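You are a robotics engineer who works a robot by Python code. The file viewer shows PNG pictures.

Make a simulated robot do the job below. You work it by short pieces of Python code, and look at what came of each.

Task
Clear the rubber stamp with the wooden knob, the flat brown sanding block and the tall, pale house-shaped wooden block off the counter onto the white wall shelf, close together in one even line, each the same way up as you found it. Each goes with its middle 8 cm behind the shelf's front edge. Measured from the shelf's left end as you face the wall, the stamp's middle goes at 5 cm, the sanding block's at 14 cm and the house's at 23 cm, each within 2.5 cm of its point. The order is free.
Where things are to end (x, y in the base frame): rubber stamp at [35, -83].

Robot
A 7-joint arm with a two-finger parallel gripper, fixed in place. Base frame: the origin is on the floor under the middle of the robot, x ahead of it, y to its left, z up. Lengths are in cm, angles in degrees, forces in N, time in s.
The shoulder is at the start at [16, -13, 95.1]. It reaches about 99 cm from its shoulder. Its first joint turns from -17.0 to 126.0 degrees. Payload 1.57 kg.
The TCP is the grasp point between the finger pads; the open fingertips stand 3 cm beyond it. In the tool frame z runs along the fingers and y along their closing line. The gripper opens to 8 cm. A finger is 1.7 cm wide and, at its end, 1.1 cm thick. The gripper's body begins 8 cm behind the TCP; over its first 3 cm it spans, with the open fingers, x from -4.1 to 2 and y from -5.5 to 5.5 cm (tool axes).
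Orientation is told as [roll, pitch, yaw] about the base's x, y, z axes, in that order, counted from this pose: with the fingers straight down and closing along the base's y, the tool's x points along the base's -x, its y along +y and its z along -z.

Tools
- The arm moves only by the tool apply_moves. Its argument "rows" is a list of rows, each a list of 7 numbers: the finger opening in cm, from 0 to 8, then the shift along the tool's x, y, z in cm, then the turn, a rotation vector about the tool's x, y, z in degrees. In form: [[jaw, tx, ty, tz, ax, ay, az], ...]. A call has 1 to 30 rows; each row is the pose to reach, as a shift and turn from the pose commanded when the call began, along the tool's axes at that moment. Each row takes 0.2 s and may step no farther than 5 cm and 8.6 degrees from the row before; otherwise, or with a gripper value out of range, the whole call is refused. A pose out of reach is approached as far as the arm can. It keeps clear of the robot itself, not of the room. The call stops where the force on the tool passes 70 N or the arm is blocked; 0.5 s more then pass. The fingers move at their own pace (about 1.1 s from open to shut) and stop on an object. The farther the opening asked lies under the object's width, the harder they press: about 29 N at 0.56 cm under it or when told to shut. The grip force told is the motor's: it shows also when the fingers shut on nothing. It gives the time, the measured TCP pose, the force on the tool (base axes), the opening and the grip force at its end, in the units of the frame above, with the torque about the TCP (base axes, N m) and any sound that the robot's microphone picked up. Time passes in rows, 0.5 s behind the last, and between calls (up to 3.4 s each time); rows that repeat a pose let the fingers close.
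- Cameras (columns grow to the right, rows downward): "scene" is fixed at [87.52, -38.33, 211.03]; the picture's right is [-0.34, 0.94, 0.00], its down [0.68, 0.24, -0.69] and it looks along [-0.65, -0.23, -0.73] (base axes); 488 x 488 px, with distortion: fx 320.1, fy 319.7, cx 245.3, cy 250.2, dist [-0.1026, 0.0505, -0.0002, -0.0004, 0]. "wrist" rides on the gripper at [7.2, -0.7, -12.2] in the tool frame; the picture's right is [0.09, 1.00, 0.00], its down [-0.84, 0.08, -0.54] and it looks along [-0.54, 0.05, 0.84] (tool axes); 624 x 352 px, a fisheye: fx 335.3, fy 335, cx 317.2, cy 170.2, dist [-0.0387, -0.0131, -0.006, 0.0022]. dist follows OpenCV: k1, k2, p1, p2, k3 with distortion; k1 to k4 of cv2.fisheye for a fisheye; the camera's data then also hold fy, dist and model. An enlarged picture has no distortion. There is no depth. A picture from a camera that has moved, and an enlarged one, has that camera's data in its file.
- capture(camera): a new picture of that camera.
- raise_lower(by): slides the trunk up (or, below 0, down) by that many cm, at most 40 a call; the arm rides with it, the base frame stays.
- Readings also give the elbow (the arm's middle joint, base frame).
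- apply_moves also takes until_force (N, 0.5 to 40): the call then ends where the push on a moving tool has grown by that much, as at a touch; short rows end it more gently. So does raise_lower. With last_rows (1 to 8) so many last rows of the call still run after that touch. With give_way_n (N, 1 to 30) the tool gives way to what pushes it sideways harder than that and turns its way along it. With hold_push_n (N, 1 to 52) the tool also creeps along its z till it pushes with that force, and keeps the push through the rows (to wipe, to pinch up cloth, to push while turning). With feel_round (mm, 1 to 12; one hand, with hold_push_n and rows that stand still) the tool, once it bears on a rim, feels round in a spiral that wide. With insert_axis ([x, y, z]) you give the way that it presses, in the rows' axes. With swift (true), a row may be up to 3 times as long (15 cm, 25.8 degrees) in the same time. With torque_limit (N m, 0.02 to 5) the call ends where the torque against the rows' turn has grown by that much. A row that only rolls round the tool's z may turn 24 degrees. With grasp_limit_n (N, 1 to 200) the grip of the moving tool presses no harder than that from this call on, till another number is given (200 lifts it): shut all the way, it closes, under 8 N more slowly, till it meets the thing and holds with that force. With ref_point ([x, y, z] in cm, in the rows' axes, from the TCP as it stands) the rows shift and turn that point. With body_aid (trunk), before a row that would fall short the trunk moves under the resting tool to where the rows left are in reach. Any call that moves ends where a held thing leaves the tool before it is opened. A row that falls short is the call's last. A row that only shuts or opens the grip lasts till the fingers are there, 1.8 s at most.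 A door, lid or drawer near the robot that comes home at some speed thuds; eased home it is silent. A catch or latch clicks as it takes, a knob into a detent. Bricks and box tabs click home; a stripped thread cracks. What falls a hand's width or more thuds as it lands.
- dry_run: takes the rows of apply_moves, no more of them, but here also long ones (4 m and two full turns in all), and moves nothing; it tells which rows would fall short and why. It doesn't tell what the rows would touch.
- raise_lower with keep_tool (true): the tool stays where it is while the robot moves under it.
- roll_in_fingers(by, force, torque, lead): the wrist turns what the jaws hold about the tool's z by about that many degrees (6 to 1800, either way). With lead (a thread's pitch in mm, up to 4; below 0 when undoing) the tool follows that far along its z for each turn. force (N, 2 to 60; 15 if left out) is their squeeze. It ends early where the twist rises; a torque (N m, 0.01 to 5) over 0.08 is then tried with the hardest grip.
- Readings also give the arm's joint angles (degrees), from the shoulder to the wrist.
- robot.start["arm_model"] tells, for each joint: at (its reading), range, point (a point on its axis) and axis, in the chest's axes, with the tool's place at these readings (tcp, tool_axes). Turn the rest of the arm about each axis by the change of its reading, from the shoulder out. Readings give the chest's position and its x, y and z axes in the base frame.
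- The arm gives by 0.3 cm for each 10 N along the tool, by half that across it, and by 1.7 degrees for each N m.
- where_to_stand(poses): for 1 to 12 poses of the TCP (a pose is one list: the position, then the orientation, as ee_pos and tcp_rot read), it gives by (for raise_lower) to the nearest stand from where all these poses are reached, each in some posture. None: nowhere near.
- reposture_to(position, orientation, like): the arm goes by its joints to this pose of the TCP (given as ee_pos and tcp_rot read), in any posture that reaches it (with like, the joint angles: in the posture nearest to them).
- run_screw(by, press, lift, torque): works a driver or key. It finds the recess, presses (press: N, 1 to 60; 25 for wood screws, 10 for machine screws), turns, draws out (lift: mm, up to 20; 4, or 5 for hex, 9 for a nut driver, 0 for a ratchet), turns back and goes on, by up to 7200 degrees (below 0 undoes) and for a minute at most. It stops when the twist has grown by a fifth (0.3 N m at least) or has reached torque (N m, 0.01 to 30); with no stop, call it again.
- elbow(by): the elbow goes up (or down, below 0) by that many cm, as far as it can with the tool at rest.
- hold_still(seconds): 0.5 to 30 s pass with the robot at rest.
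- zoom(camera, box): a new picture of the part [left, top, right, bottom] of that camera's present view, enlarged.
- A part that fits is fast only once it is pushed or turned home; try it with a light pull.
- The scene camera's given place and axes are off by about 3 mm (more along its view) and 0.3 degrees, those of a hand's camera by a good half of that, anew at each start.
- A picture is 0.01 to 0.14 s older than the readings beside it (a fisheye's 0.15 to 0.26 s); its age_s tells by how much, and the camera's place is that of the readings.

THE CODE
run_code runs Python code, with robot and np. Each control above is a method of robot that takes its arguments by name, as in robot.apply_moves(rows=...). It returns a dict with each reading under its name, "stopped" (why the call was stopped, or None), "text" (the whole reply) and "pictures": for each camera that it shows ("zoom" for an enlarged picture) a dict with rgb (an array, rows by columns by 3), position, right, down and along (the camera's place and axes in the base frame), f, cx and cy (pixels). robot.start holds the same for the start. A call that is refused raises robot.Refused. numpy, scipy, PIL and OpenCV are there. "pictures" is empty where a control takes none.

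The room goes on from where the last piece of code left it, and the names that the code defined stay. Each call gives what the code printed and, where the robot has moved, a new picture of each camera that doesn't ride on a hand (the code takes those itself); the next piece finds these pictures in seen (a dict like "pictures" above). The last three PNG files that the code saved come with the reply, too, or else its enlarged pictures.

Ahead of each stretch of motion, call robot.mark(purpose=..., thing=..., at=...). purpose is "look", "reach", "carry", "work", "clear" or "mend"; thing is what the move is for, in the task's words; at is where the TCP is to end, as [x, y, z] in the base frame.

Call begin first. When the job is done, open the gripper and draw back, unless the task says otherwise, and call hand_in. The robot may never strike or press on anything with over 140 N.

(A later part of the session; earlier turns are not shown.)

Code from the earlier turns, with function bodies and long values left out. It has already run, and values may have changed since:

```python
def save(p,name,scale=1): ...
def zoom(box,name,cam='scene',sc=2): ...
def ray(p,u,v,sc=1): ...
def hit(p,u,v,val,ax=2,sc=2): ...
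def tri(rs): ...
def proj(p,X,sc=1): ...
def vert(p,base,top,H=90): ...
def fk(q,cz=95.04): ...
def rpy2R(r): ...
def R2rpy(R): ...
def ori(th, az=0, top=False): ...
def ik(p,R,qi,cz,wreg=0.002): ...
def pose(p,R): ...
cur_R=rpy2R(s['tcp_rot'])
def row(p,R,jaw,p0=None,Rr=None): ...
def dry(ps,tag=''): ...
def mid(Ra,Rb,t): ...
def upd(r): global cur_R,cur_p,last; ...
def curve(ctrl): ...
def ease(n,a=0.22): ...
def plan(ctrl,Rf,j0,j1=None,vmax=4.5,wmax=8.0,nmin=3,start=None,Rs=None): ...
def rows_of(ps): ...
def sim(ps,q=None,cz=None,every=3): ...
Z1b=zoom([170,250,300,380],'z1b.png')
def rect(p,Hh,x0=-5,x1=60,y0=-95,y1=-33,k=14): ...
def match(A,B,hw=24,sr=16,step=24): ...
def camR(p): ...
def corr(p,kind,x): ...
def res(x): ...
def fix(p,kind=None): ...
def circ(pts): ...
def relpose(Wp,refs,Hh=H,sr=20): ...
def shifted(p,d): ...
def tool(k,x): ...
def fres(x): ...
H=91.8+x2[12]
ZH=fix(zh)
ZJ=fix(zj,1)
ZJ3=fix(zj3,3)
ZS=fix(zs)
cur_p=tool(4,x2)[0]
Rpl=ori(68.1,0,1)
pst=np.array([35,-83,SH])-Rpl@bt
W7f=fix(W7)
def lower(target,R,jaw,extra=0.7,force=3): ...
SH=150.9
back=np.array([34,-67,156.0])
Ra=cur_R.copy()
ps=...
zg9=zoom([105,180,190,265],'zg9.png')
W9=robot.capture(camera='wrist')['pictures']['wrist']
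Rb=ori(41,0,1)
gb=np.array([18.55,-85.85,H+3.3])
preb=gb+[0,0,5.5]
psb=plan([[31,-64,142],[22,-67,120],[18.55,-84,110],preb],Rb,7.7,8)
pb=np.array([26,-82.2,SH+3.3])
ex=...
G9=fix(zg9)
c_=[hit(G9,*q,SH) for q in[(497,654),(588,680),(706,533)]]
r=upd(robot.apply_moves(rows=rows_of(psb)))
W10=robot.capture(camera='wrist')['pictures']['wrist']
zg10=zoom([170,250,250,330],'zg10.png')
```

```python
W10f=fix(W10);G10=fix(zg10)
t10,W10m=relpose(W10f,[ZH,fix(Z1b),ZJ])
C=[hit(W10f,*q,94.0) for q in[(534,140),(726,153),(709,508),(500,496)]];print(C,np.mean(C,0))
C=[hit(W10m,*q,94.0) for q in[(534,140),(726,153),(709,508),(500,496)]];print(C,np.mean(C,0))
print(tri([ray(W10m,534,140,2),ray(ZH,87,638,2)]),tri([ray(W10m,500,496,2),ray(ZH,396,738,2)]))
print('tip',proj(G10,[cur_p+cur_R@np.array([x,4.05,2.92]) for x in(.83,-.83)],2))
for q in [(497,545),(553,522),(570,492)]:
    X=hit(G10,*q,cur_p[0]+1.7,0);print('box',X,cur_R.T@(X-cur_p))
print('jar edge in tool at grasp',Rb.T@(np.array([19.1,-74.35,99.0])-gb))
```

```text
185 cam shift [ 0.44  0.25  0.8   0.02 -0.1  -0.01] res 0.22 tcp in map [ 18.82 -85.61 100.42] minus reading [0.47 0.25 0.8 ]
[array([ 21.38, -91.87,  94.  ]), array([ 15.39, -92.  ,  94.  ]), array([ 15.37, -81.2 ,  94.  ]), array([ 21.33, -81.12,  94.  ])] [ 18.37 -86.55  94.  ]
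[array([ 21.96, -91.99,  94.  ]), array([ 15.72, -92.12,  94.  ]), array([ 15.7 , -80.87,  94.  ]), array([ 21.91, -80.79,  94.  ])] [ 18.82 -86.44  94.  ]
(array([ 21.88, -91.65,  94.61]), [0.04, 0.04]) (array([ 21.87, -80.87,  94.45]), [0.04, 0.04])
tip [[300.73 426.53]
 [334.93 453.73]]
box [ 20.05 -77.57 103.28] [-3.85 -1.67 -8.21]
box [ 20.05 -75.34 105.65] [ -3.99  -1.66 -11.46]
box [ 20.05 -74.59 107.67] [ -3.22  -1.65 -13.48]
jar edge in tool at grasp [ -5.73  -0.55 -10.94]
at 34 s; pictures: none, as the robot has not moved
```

```python
W11=robot.capture(camera='wrist')['pictures']['wrist'];W11f=fix(W11)
w11a=zoom([220,40,460,270],'w11a.png',cam='wrist');A11=fix(w11a)
print(W10['position'],W11['position'],w11a['position'],np.abs(W10['rgb'].astype(float)-W11['rgb']).mean())
relpose(W11f,[ZH]);relpose(A11,[ZH]);relpose(A11,[ZJ]);relpose(W11f,[ZJ,ZJ3])
for a,b in[((470,248),(147,770)),((882,259),(320,410)),((803,226),(280,476))]: print(tri([ray(W10f,*a,2),ray(ZH,*b,2)]))
print(tri([ray(W10f,534,140,2),ray(ZH,87,638,2)]),tri([ray(W10f,500,496,2),ray(ZH,396,738,2)]))
```

```text
w11a.png 772.1 245.8 355.8 (624, 624, 3)
[ 19.   -83.29 113.35] [ 19.   -83.29 113.35] [ 19.   -83.29 113.35] 6.066867594211344
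62 cam shift [ 1.   -1.8  -1.12  2.89  3.34 -2.52] res 0.37 tcp in map [ 18.46 -86.94  98.43] minus reading [ 0.11 -1.08 -1.19]
16 cam shift [-1.37 -1.68 -1.18  2.55 -0.74  0.03] res 0.08 tcp in map [ 17.15 -86.95  98.32] minus reading [-1.2  -1.09 -1.3 ]
2 cam shift [ 0.47  1.29  0.64 -0.26  0.2   0.9 ] res 0.0 tcp in map [ 18.81 -84.64 100.28] minus reading [0.46 1.22 0.66]
29 cam shift [ 0.58  0.9   0.11 -0.17  0.51 -0.4 ] res 0.13 tcp in map [ 18.79 -84.99  99.74] minus reading [0.44 0.87 0.12]
(array([ 23.58, -89.15,  90.77]), [0.04, 0.04])
(array([  8.78, -90.09,  90.96]), [0.04, 0.04])
(array([ 11.93, -90.48,  91.18]), [0.36, 0.36])
(array([ 21.41, -91.98,  93.76]), [0.01, 0.01]) (array([ 21.41, -81.14,  93.65]), [0.06, 0.06])
at 34 s; pictures: w11a.png
```

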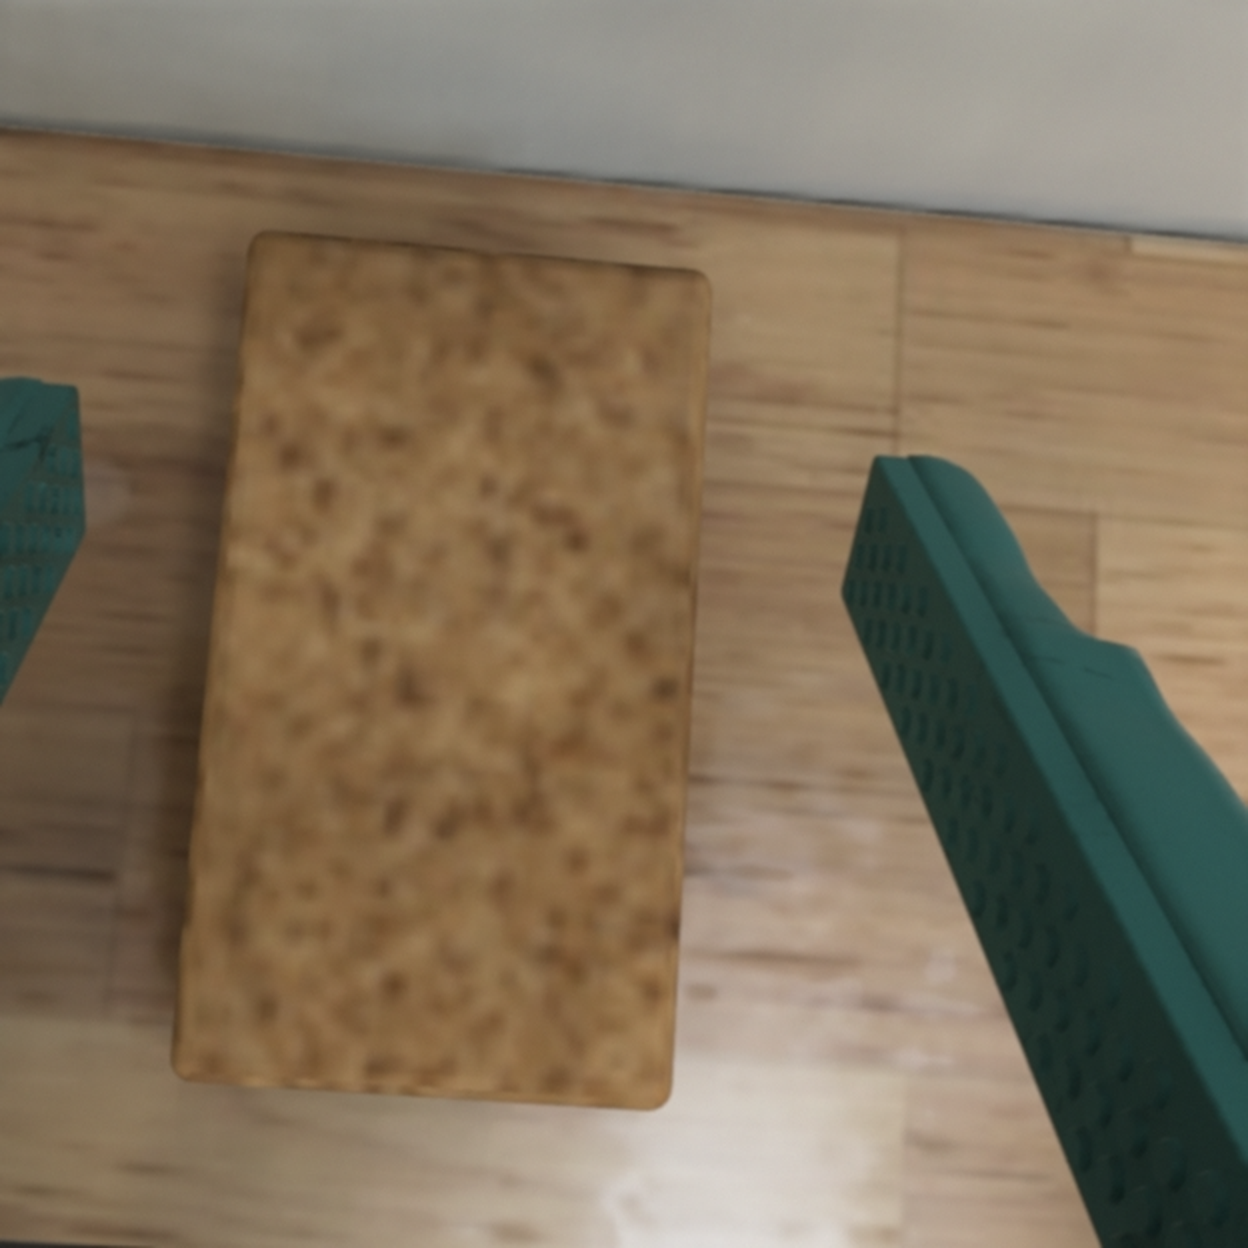

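```python
g3=cur_p+[0.02,0,-5.4]
ps=plan([g3],cur_R,8,7.6,vmax=1.8);rw=rows_of(ps);print(robot.dry_run(rows=rw)['text'])
robot.mark(purpose='reach',thing='sanding block',at=[float(x) for x in g3])
r=upd(robot.apply_moves(rows=rw+[[0.0]+rw[-1][1:]]))
w12a=zoom([200,20,480,290],'w12a.png',cam='wrist')
zg12=zoom([170,250,250,330],'zg12.png')
gbp,gbR=cur_p.copy(),cur_R.copy()
```

```text
every row is in reach
{'stopped': None, 'clock': 35.9, 'ee_pos': [18.54, -85.99, 94.26], 'tcp_rot': [0.4, 40.9, 90.1], 'wrist_force': [-0.1, -0.2, 0.1], 'width': 6.13, 'gripper_force': 29.2, 'joint angles': [93.8, 58.3, 9.6, 90.6, -143.5, 12.2, -40.4], 'elbow': [14.15, -49.29, 139.61], 'trunk travel left (down, up)': [-79.0, 0.0]}
w12a.png 631.7 252.4 351.5 (624, 624, 3)
zg12.png 1927.1 459.1 0.9 (488, 488, 3)
at 36 s; pictures: scene, w12a.png, zg12.png
```

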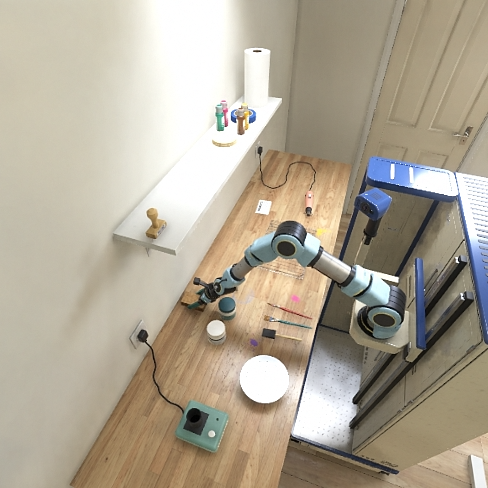

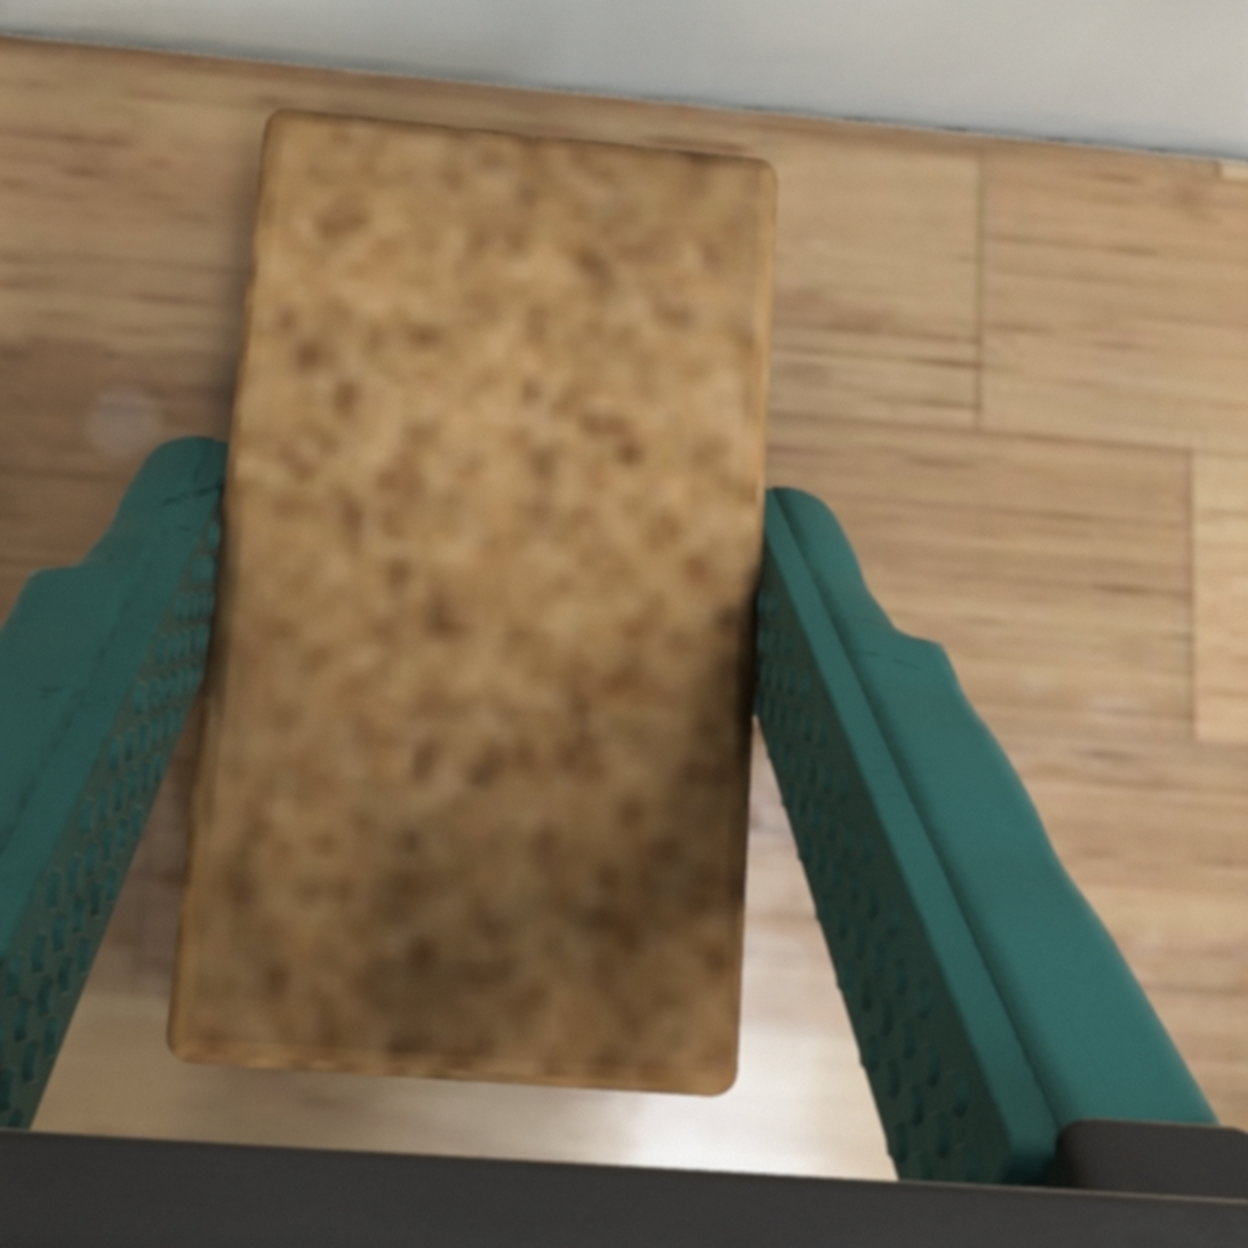

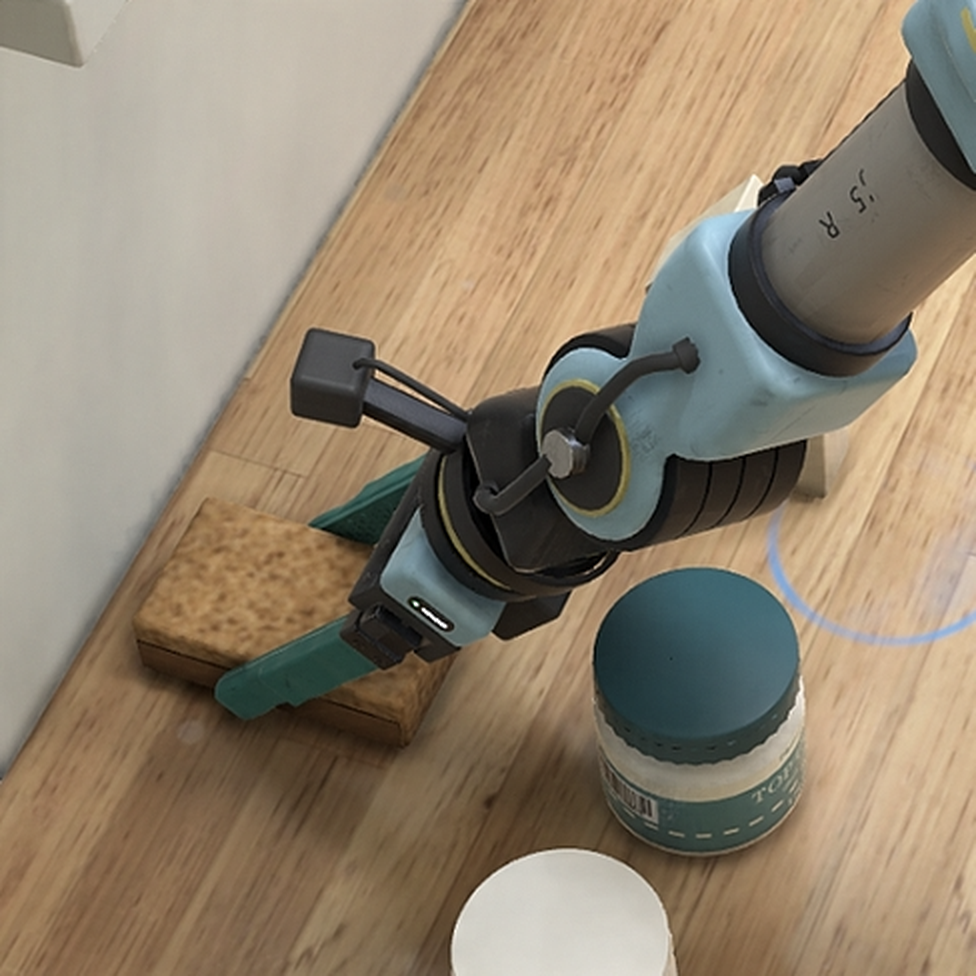

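```python
Rb=ori(40.9,0,1);pb=np.array([26.1,-82.35,SH+3.3])
ps=plan([[18.5,-86,106],[19,-81,113],[22,-64,124],[24.5,-62,143],[25.6,-62,159.5],[26,-73,160.5],pb+[0,0.6,1.6]],Rb,0,vmax=4.4)
print(len(ps));sim(ps,every=1);d=robot.dry_run(rows=rows_of(ps)+([row(pb,Rb,0)] if len(ps)<30 else []));print(d['text'])
Pp=np.array([p for p,_,_ in ps])
ok=all(not(p[1]>-82.5 and p[2]<105) and not(p[1]<-66 and 131<p[2]<155.6) for p in Pp);print(ok)
if ok and d['text'].startswith('every') and len(ps)<=30:
    robot.mark(purpose='carry',thing='sanding block',at=[float(x) for x in pb])
    r=upd(robot.apply_moves(rows=rows_of(ps)))
    w13a=zoom([200,20,480,290],'w13a.png',cam='wrist')
    zg13=zoom([105,160,205,260],'zg13.png')
```

```text
27
0 [ 18.5 -86.   94.6] [  93.   58.    9.   90. -143.   12.  -40.] 0.0 elbow [ 14. -49. 140.] wrist [ 19. -71. 112.]
1 [ 18.5 -86.   95.7] [  93.   57.    8.   91. -142.   11.  -41.] 0.0 elbow [ 15. -49. 140.] wrist [ 19. -71. 113.]
2 [ 18.5 -85.9  97.5] [  92.   54.    6.   92. -141.    9.  -41.] 0.0 elbow [ 15. -48. 142.] wrist [ 19. -71. 115.]
3 [ 18.5 -85.7 100. ] [  90.   51.    4.   93. -140.    6.  -40.] 0.0 elbow [ 16. -47. 144.] wrist [ 19. -71. 117.]
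4 [ 18.6 -85.3 103.2] [  87.   48.    0.   94. -138.    3.  -40.] 0.0 elbow [ 17. -45. 146.] wrist [ 19. -71. 120.]
5 [ 18.7 -84.1 107. ] [  84.   43.   -4.   97. -137.   -0.  -39.] 0.0 elbow [ 19. -43. 148.] wrist [ 19. -69. 124.]
6 [ 19.  -81.9 110.6] [  81.   37.   -8.  101. -137.   -2.  -38.] 0.0 elbow [ 20. -40. 151.] wrist [ 19. -67. 128.]
7 [ 19.5 -78.8 113.6] [  78.   31.  -11.  106. -137.   -3.  -37.] 0.0 elbow [ 20. -37. 154.] wrist [ 20. -64. 131.]
8 [ 20.  -75.5 116.3] [  72.   26.  -16.  111. -137.   -4.  -36.] 0.0 elbow [ 21. -33. 156.] wrist [ 20. -61. 133.]
9 [ 20.6 -72.3 119. ] [  64.   20.  -24.  116. -140.   -6.  -32.] 0.0 elbow [ 22. -29. 158.] wrist [ 21. -58. 136.]
10 [ 21.2 -69.2 121.9] [  50.   16.  -38.  119. -146.   -9.  -25.] 0.0 elbow [ 23. -25. 159.] wrist [ 21. -54. 139.]
11 [ 21.9 -66.6 125.2] [  30.   12.  -57.  121. -158.  -13.  -13.] 0.0 elbow [ 23. -21. 161.] wrist [ 22. -52. 142.]
12 [ 22.5 -64.7 129. ] [   4.   10.  -83.  120. -164.  -18.   -6.] 0.0 elbow [ 23. -17. 161.] wrist [ 23. -50. 146.]
13 [ 23.1 -63.5 133.1] [ -15.   13. -103.  117. -160.  -26.   -9.] 0.0 elbow [ 25. -15. 161.] wrist [ 23. -49. 150.]
14 [ 23.7 -62.8 137.3] [ -15.   21. -111.  113. -146.  -36.  -20.] 0.0 elbow [ 30. -13. 159.] wrist [ 24. -48. 154.]
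15 [ 24.2 -62.4 141.5] [ -15.   24. -115.  107. -145.  -44.  -20.] 0.0 elbow [ 32. -12. 159.] wrist [ 24. -48. 159.]
16 [ 24.6 -62.2 145.8] [ -15.   25. -116.  101. -146.  -51.  -18.] 0.0 elbow [ 32. -12. 159.] wrist [ 25. -47. 163.]
17 [ 24.9 -62.3 150. ] [ -12.   24. -116.   93. -148.  -58.  -15.] 0.0 elbow [ 31. -13. 159.] wrist [ 25. -48. 167.]
18 [ 25.3 -63.1 154.2] [  -7.   23. -112.   84. -150.  -64.  -12.] 0.0 elbow [ 31. -15. 159.] wrist [ 25. -48. 171.]
19 [ 25.6 -65.5 157.7] [   8.   23. -101.   73. -149.  -70.  -11.] 0.0 elbow [ 30. -19. 159.] wrist [ 26. -51. 175.]
20 [ 25.8 -69.4 159.2] [  26.   26.  -90.   61. -142.  -76.  -11.] 0.0 elbow [ 30. -24. 158.] wrist [ 26. -55. 176.]
21 [ 25.9 -73.4 159. ] [  39.   31.  -83.   52. -137.  -79.  -11.] 0.0 elbow [ 30. -29. 156.] wrist [ 26. -59. 176.]
22 [ 26.  -76.5 158.2] [  47.   34.  -79.   45. -133.  -80.   -9.] 0.0 elbow [ 29. -33. 154.] wrist [ 26. -62. 175.]
23 [ 26.1 -78.8 157.2] [  52.   37.  -77.   40. -130.  -81.   -8.] 0.0 elbow [ 28. -35. 153.] wrist [ 26. -64. 174.]
24 [ 26.1 -80.5 156.5] [  56.   39.  -75.   36. -129.  -82.   -7.] 0.0 elbow [ 27. -37. 152.] wrist [ 26. -66. 173.]
25 [ 26.1 -81.4 156. ] [  59.   40.  -74.   33. -127.  -82.   -6.] 0.0 elbow [ 27. -38. 151.] wrist [ 26. -67. 173.]
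26 [ 26.1 -81.8 155.8] [  59.   41.  -74.   32. -127.  -82.   -6.] 0.0 elbow [ 27. -38. 151.] wrist [ 26. -67. 173.]
every row is in reach
True
{'stopped': None, 'clock': 42.2, 'ee_pos': [25.89, -81.72, 155.95], 'tcp_rot': [-0.4, 40.8, 89.7], 'wrist_force': [-0.2, 0.1, 0.0], 'width': 6.13, 'gripper_force': 28.9, 'joint angles': [59.3, 42.6, -81.1, 31.6, -119.7, -84.4, -6.7], 'elbow': [26.95, -38.79, 150.6], 'trunk travel left (down, up)': [-79.0, 0.0]}
w13a.png 631.7 252.4 351.5 (624, 624, 3)
zg13.png 1510.2 678.5 438.6 (488, 488, 3)
at 42 s; pictures: scene, w13a.png, zg13.png
```

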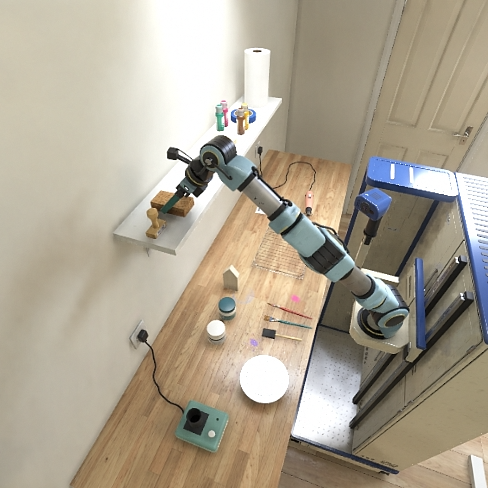

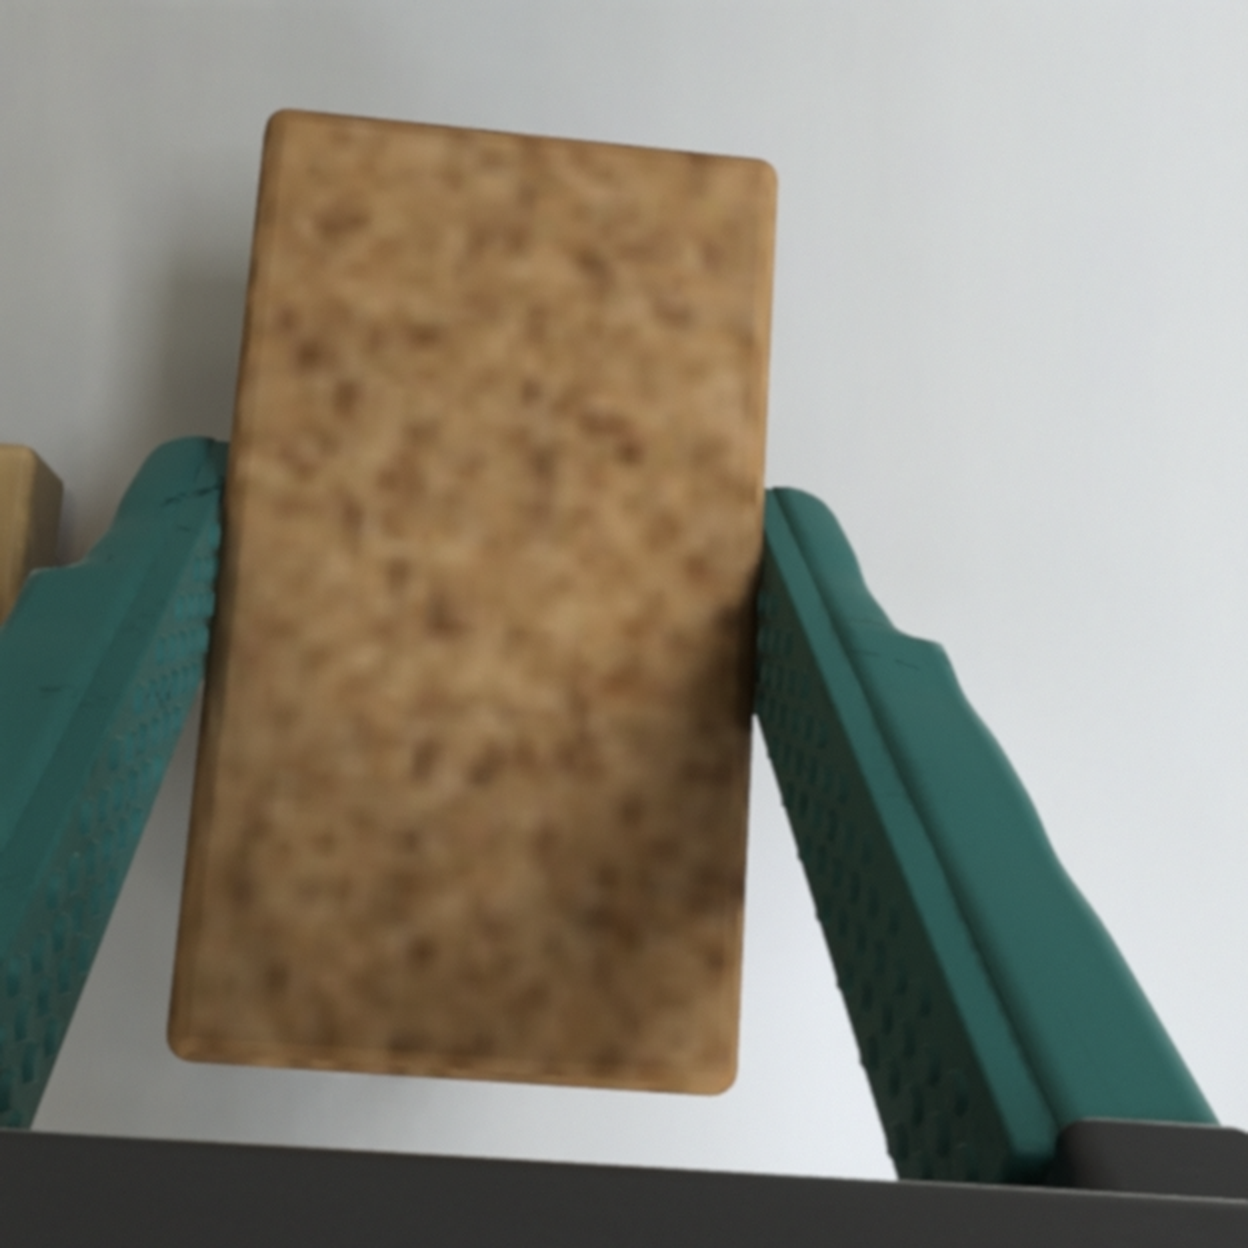

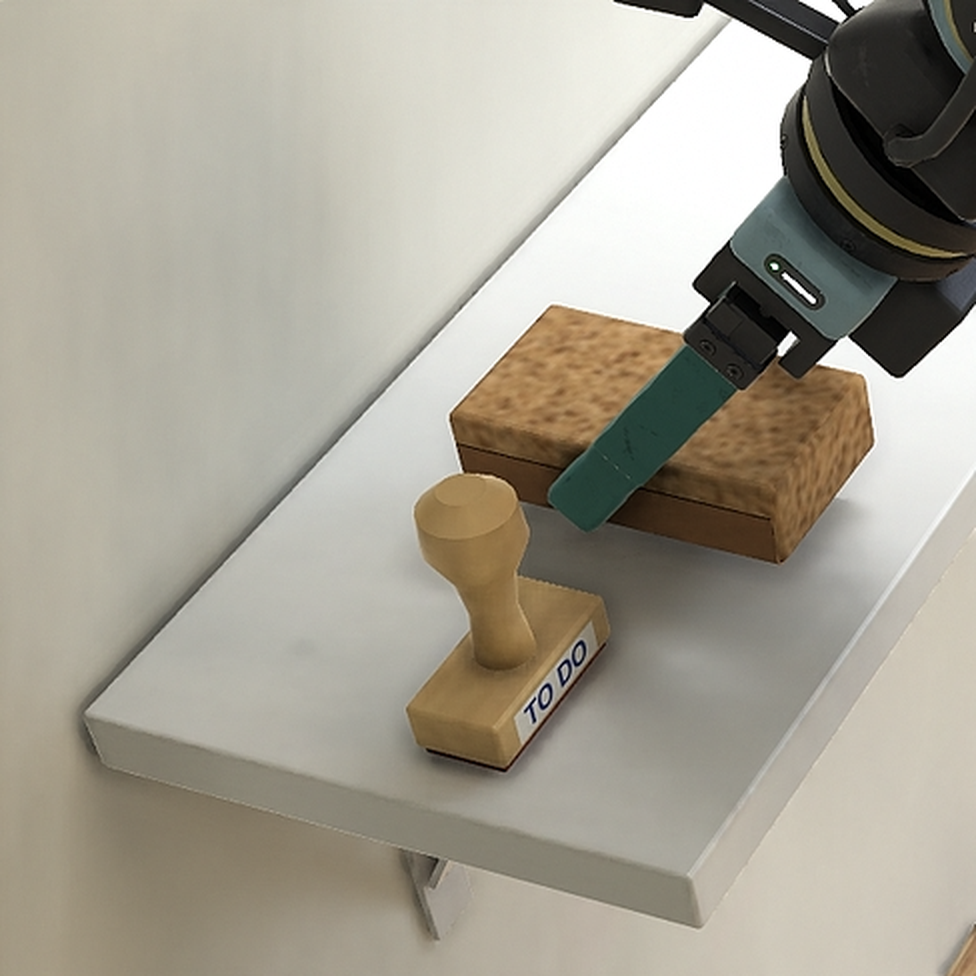

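```python
r=lower(pb,Rb,0)
w14a=zoom([200,20,480,290],'w14a.png',cam='wrist')
zg14=zoom([105,160,205,260],'zg14.png')
```

```text
{'stopped': "stopped in row 8: the force on the tool changed by as much as was asked; the commanded pose now lies on the row's line, as far along as the tool got", 'clock': 44.4, 'ee_pos': [26.29, -82.23, 154.26], 'tcp_rot': [0.4, 41.1, 90.2], 'wrist_force': [0.0, 0.6, -0.4], 'width': 6.13, 'gripper_force': 29.2, 'joint angles': [55.3, 43.0, -82.3, 37.8, -120.7, -81.0, -9.3], 'elbow': [28.55, -38.37, 150.77], 'trunk travel left (down, up)': [-79.0, 0.0]}
w14a.png 631.7 252.4 351.5 (624, 624, 3)
zg14.png 1510.2 678.5 438.6 (488, 488, 3)
at 44 s; pictures: scene, w14a.png, zg14.png
```

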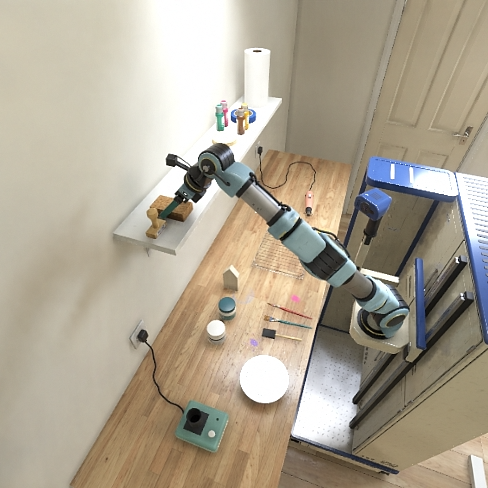

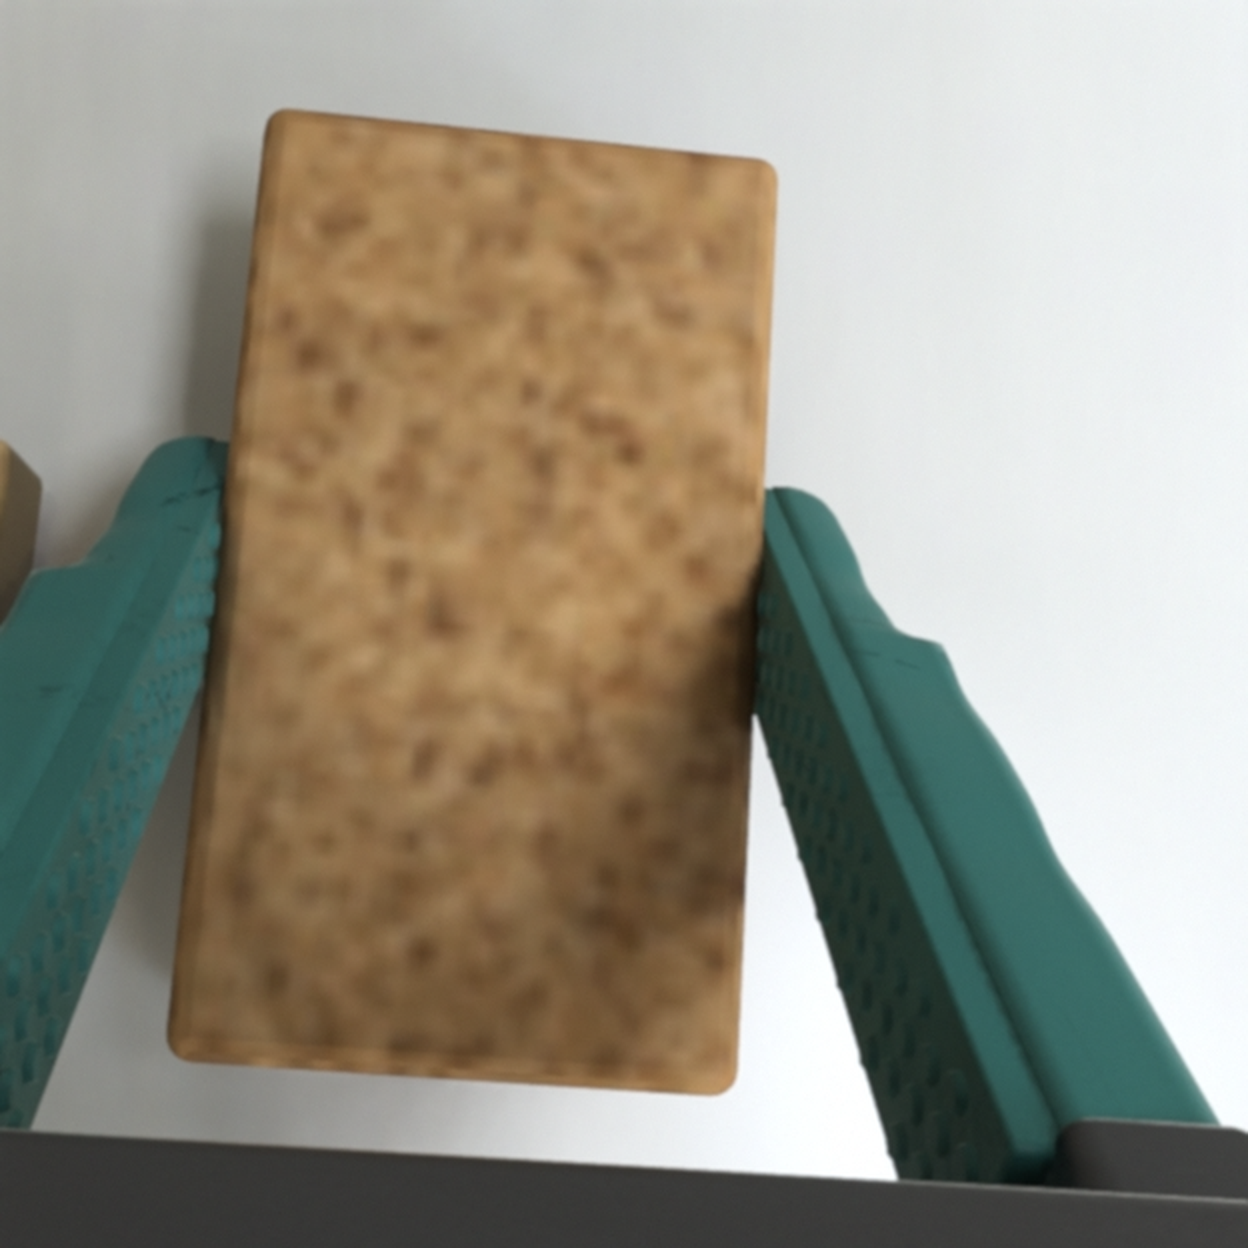

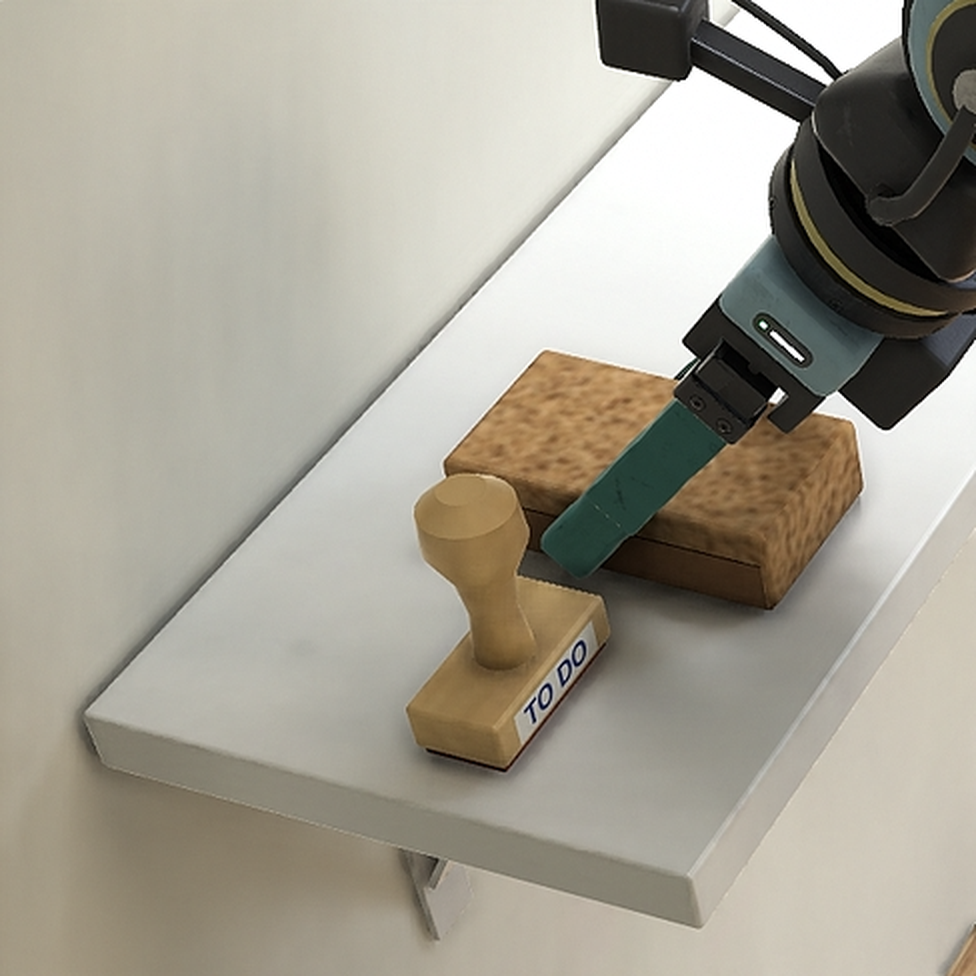

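```python
back=np.array([25.5,-68,158.0])
robot.mark(purpose='clear',thing='sanding block',at=[float(x) for x in back])
Ra=cur_R.copy()
ps=plan([cur_p+[0,4.5,3.2],cur_p+[0,9.5,4.8],back],lambda u:mid(Ra,ori(46,0,1),min(1,max(0,(u-.3)/.7))),7.3,vmax=3.5)
rw=[[7.3,0,0,0,0,0,0]]+rows_of(ps);d=robot.dry_run(rows=rw);print(d['text'])
if d['text'].startswith('every'):
    r=upd(robot.apply_moves(rows=rw))
    zg15=zoom([105,160,205,260],'zg15.png')
    W15=robot.capture(camera='wrist')['pictures']['wrist'];save(W15,'w15.png',2)
    gh=np.array([5.05,-74.2,98.2]);ph=np.array([17,-82.85,SH+7.1])
    for th in (55,65):
        Rh=ori(th,0,1);preh=gh-9.5*Rh[:,2]
        psh=plan([[22,-64,146],[10,-61,124],preh-9*Rh[:,2]*[1,.6,1.3],preh],Rh,7.3,5.5)
        print('th',th,len(psh));q=sim(psh,every=2)
        p2=plan([gh],Rh,5,start=preh,Rs=Rh);q=sim(p2,q,every=9)
        p3=plan([[5.2,-74,108],[9,-65,122],[14,-64,144],[16.5,-65,164],[17,-75,165],ph+[0,.5,1.8]],Rh,0,start=gh,Rs=Rh);q=sim(p3,q,every=2)
        print(robot.dry_run(rows=rows_of(psh)[::2]+rows_of(p2)[-1:]+rows_of(p3)[::2]+[row(ph,Rh,0)])['text'])
```

```text
every row is in reach
{'stopped': None, 'clock': 47.1, 'ee_pos': [25.44, -67.93, 157.99], 'tcp_rot': [0.1, 45.9, 90.4], 'wrist_force': [0.2, 0.4, 0.4], 'width': 7.32, 'gripper_force': 0.1, 'joint angles': [13.9, 30.7, -107.1, 73.3, -132.7, -69.6, -19.9], 'elbow': [34.29, -21.33, 156.55], 'trunk travel left (down, up)': [-79.0, 0.0]}
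zg15.png 1510.2 678.5 438.6 (488, 488, 3)
th 55 18
0 [ 25.3 -67.8 157.5] [  13.   31. -108.   75. -133.  -69.  -20.] 0.0 elbow [ 34. -21. 157.] wrist [ 25. -52. 173.]
2 [ 24.  -66.6 153.6] [   6.   32. -113.   86. -131.  -62.  -26.] 0.0 elbow [ 35. -18. 157.] wrist [ 24. -50. 169.]
4 [ 21.3 -64.7 146.3] [  -3.   32. -117.  103. -126.  -51.  -37.] 0.0 elbow [ 36. -16. 157.] wrist [ 21. -48. 161.]
6 [ 17.8 -63.3 138.6] [  -8.   27. -117.  118. -118.  -37.  -50.] 0.0 elbow [ 33. -14. 158.] wrist [ 18. -46. 153.]
8 [ 14.1 -62.4 131. ] [ -13.   15. -115.  129. -104.  -19.  -73.] 0.0 elbow [ 25. -15. 161.] wrist [ 14. -45. 145.]
10 [ 10.5 -61.9 123.3] [  21.   21.  -90.  137.  -67.  -32. -112.] 0.0 elbow [ 28. -22. 159.] wrist [ 10. -44. 137.]
12 [  7.3 -62.2 115.4] [  44.   37.  -75.  141.  -52.  -53. -124.] 0.0 elbow [ 32. -33. 153.] wrist [  7. -44. 129.]
14 [  5.4 -64.1 107.9] [  55.   51.  -64.  138.  -40.  -66. -128.] 0.0 elbow [ 32. -42. 145.] wrist [  5. -46. 121.]
16 [  5.1 -66.1 104.1] [  59.   58.  -59.  135.  -34.  -68. -128.] 0.0 elbow [ 31. -45. 141.] wrist [  5. -48. 117.]
17 [  5.  -66.4 103.6] [  59.   58.  -58.  134.  -33.  -68. -128.] 0.0 elbow [ 31. -45. 141.] wrist [  5. -48. 117.]
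0 [  5.  -68.8 102. ] [  60.   61.  -56.  130.  -31.  -66. -127.] 0.0 elbow [ 31. -46. 139.] wrist [  5. -50. 115.]
2 [  5.  -74.2  98.2] [  63.   67.  -53.  119.  -28.  -62. -124.] 0.0 elbow [ 31. -48. 135.] wrist [  5. -56. 111.]
0 [  5.1 -74.2  98.6] [  62.   66.  -53.  119.  -29.  -61. -124.] 0.0 elbow [ 31. -48. 135.] wrist [  5. -56. 112.]
2 [  5.2 -73.9 101.9] [  61.   62.  -55.  121.  -33.  -60. -123.] 0.0 elbow [ 31. -47. 138.] wrist [  5. -55. 115.]
4 [  5.9 -72.4 108.4] [  57.   53.  -60.  125.  -40.  -56. -121.] 0.0 elbow [ 31. -43. 144.] wrist [  6. -54. 121.]
6 [  7.5 -69.3 116.5] [  48.   40.  -69.  130.  -51.  -49. -118.] 0.0 elbow [ 31. -35. 152.] wrist [  7. -51. 129.]
8 [  9.5 -66.4 124.5] [  32.   24.  -81.  131.  -64.  -34. -112.] 0.0 elbow [ 28. -25. 158.] wrist [  9. -48. 137.]
10 [ 11.4 -64.8 133. ] [   8.   24. -106.  126.  -88.  -33.  -86.] 0.0 elbow [ 31. -19. 159.] wrist [ 11. -46. 146.]
12 [ 13.2 -64.3 141.6] [   4.   32. -118.  117. -103.  -46.  -65.] 0.0 elbow [ 35. -18. 157.] wrist [ 13. -46. 155.]
14 [ 14.7 -64.5 150.3] [   6.   34. -123.  104. -112.  -56.  -52.] 0.0 elbow [ 36. -18. 156.] wrist [ 15. -46. 163.]
16 [ 15.9 -66.2 158.8] [  13.   32. -120.   86. -117.  -65.  -40.] 0.0 elbow [ 34. -21. 157.] wrist [ 16. -48. 172.]
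18 [ 16.8 -72.8 163.7] [  36.   32. -104.   63. -116.  -72.  -29.] 0.0 elbow [ 31. -28. 156.] wrist [ 17. -54. 177.]
20 [ 17.  -79.2 161.8] [  50.   37.  -95.   53. -111.  -72.  -26.] 0.0 elbow [ 29. -34. 154.] wrist [ 17. -61. 175.]
22 [ 17. -82. 160.] [  54.   40.  -92.   50. -108.  -71.  -25.] 0.0 elbow [ 28. -36. 152.] wrist [ 17. -64. 173.]
23 [ 17.  -82.4 159.8] [  55.   40.  -92.   50. -108.  -70.  -25.] 0.0 elbow [ 28. -36. 152.] wrist [ 17. -64. 173.]
every row is in reach
th 65 18
0 [ 25.3 -67.8 157.5] [  13.   31. -108.   75. -133.  -69.  -21.] 0.0 elbow [ 34. -21. 157.] wrist [ 25. -52. 173.]
2 [ 24.  -66.5 153.4] [   5.   32. -113.   87. -130.  -61.  -26.] 0.0 elbow [ 36. -18. 157.] wrist [ 24. -50. 169.]
4 [ 21.2 -64.7 146. ] [  -5.   32. -118.  106. -124.  -47.  -39.] 0.0 elbow [ 36. -15. 157.] wrist [ 21. -47. 160.]
6 [ 17.7 -63.2 138.1] [ -12.   26. -119.  121. -113.  -31.  -57.] 0.0 elbow [ 32. -13. 159.] wrist [ 18. -45. 152.]
8 [ 14.  -62.1 130.2] [  -5.   20. -111.  133.  -78.  -25.  -97.] 0.0 elbow [ 29. -16. 160.] wrist [ 14. -44. 143.]
10 [ 10.5 -61.4 122.3] [  25.   31.  -91.  142.  -53.  -47. -120.] 0.0 elbow [ 33. -25. 156.] wrist [ 10. -42. 134.]
12 [  7.5 -61.3 114.1] [  46.   45.  -74.  146.  -39.  -69. -130.] 0.0 elbow [ 34. -37. 149.] wrist [  7. -42. 125.]
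14 [  5.5 -62.9 106.3] [  58.   60.  -60.  143.  -26.  -82. -133.] 0.0 elbow [ 32. -45. 140.] wrist [  5. -43. 116.]
16 [  5.1 -65.2 102.6] [  61.   65.  -55.  138.  -19.  -83. -133.] 0.0 elbow [ 32. -47. 136.] wrist [  5. -45. 112.]
17 [  5.  -65.6 102.2] [  61.   66.  -54.  137.  -19.  -83. -133.] 0.0 elbow [ 32. -47. 136.] wrist [  5. -45. 112.]
0 [  5.  -68.2 101. ] [  61.   67.  -53.  132.  -17.  -80. -132.] 0.0 elbow [ 32. -48. 135.] wrist [  5. -48. 111.]
2 [  5.  -74.2  98.2] [  63.   71.  -51.  121.  -15.  -72. -130.] 0.0 elbow [ 31. -49. 132.] wrist [  5. -54. 108.]
0 [  5.1 -74.2  98.6] [  63.   71.  -51.  121.  -16.  -72. -130.] 0.0 elbow [ 31. -49. 132.] wrist [  5. -54. 108.]
2 [  5.2 -73.9 101.9] [  61.   66.  -54.  123.  -19.  -71. -129.] 0.0 elbow [ 31. -48. 135.] wrist [  5. -54. 111.]
4 [  5.9 -72.4 108.4] [  57.   58.  -59.  128.  -26.  -68. -128.] 0.0 elbow [ 32. -44. 141.] wrist [  6. -52. 118.]
6 [  7.5 -69.3 116.5] [  49.   45.  -68.  134.  -35.  -61. -127.] 0.0 elbow [ 33. -38. 149.] wrist [  7. -49. 126.]
8 [  9.5 -66.4 124.5] [  33.   31.  -83.  136.  -45.  -49. -124.] 0.0 elbow [ 32. -28. 156.] wrist [  9. -46. 134.]
10 [ 11.4 -64.8 133. ] [   9.   26. -105.  132.  -62.  -38. -110.] 0.0 elbow [ 32. -19. 158.] wrist [ 11. -44. 142.]
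12 [ 13.2 -64.3 141.6] [  -1.   31. -120.  124.  -84.  -39.  -83.] 0.0 elbow [ 35. -16. 157.] wrist [ 13. -44. 151.]
14 [ 14.7 -64.5 150.3] [  -0.   34. -126.  111.  -99.  -47.  -64.] 0.0 elbow [ 37. -16. 156.] wrist [ 15. -44. 160.]
16 [ 15.9 -66.2 158.8] [   7.   34. -125.   95. -107.  -55.  -49.] 0.0 elbow [ 36. -19. 156.] wrist [ 16. -46. 168.]
18 [ 16.8 -72.8 163.7] [  26.   33. -110.   75. -109.  -59.  -38.] 0.0 elbow [ 33. -25. 156.] wrist [ 17. -52. 173.]
20 [ 17.  -79.2 161.8] [  39.   37. -100.   67. -105.  -58.  -35.] 0.0 elbow [ 32. -31. 154.] wrist [ 17. -59. 171.]
22 [ 17. -82. 160.] [  44.   39.  -96.   65. -103.  -57.  -35.] 0.0 elbow [ 31. -33. 153.] wrist [ 17. -62. 170.]
23 [ 17.  -82.4 159.8] [  44.   39.  -95.   65. -102.  -57.  -35.] 0.0 elbow [ 31. -33. 153.] wrist [ 17. -62. 169.]
every row is in reach
at 47 s; pictures: scene, zg15.png, w15.png
```

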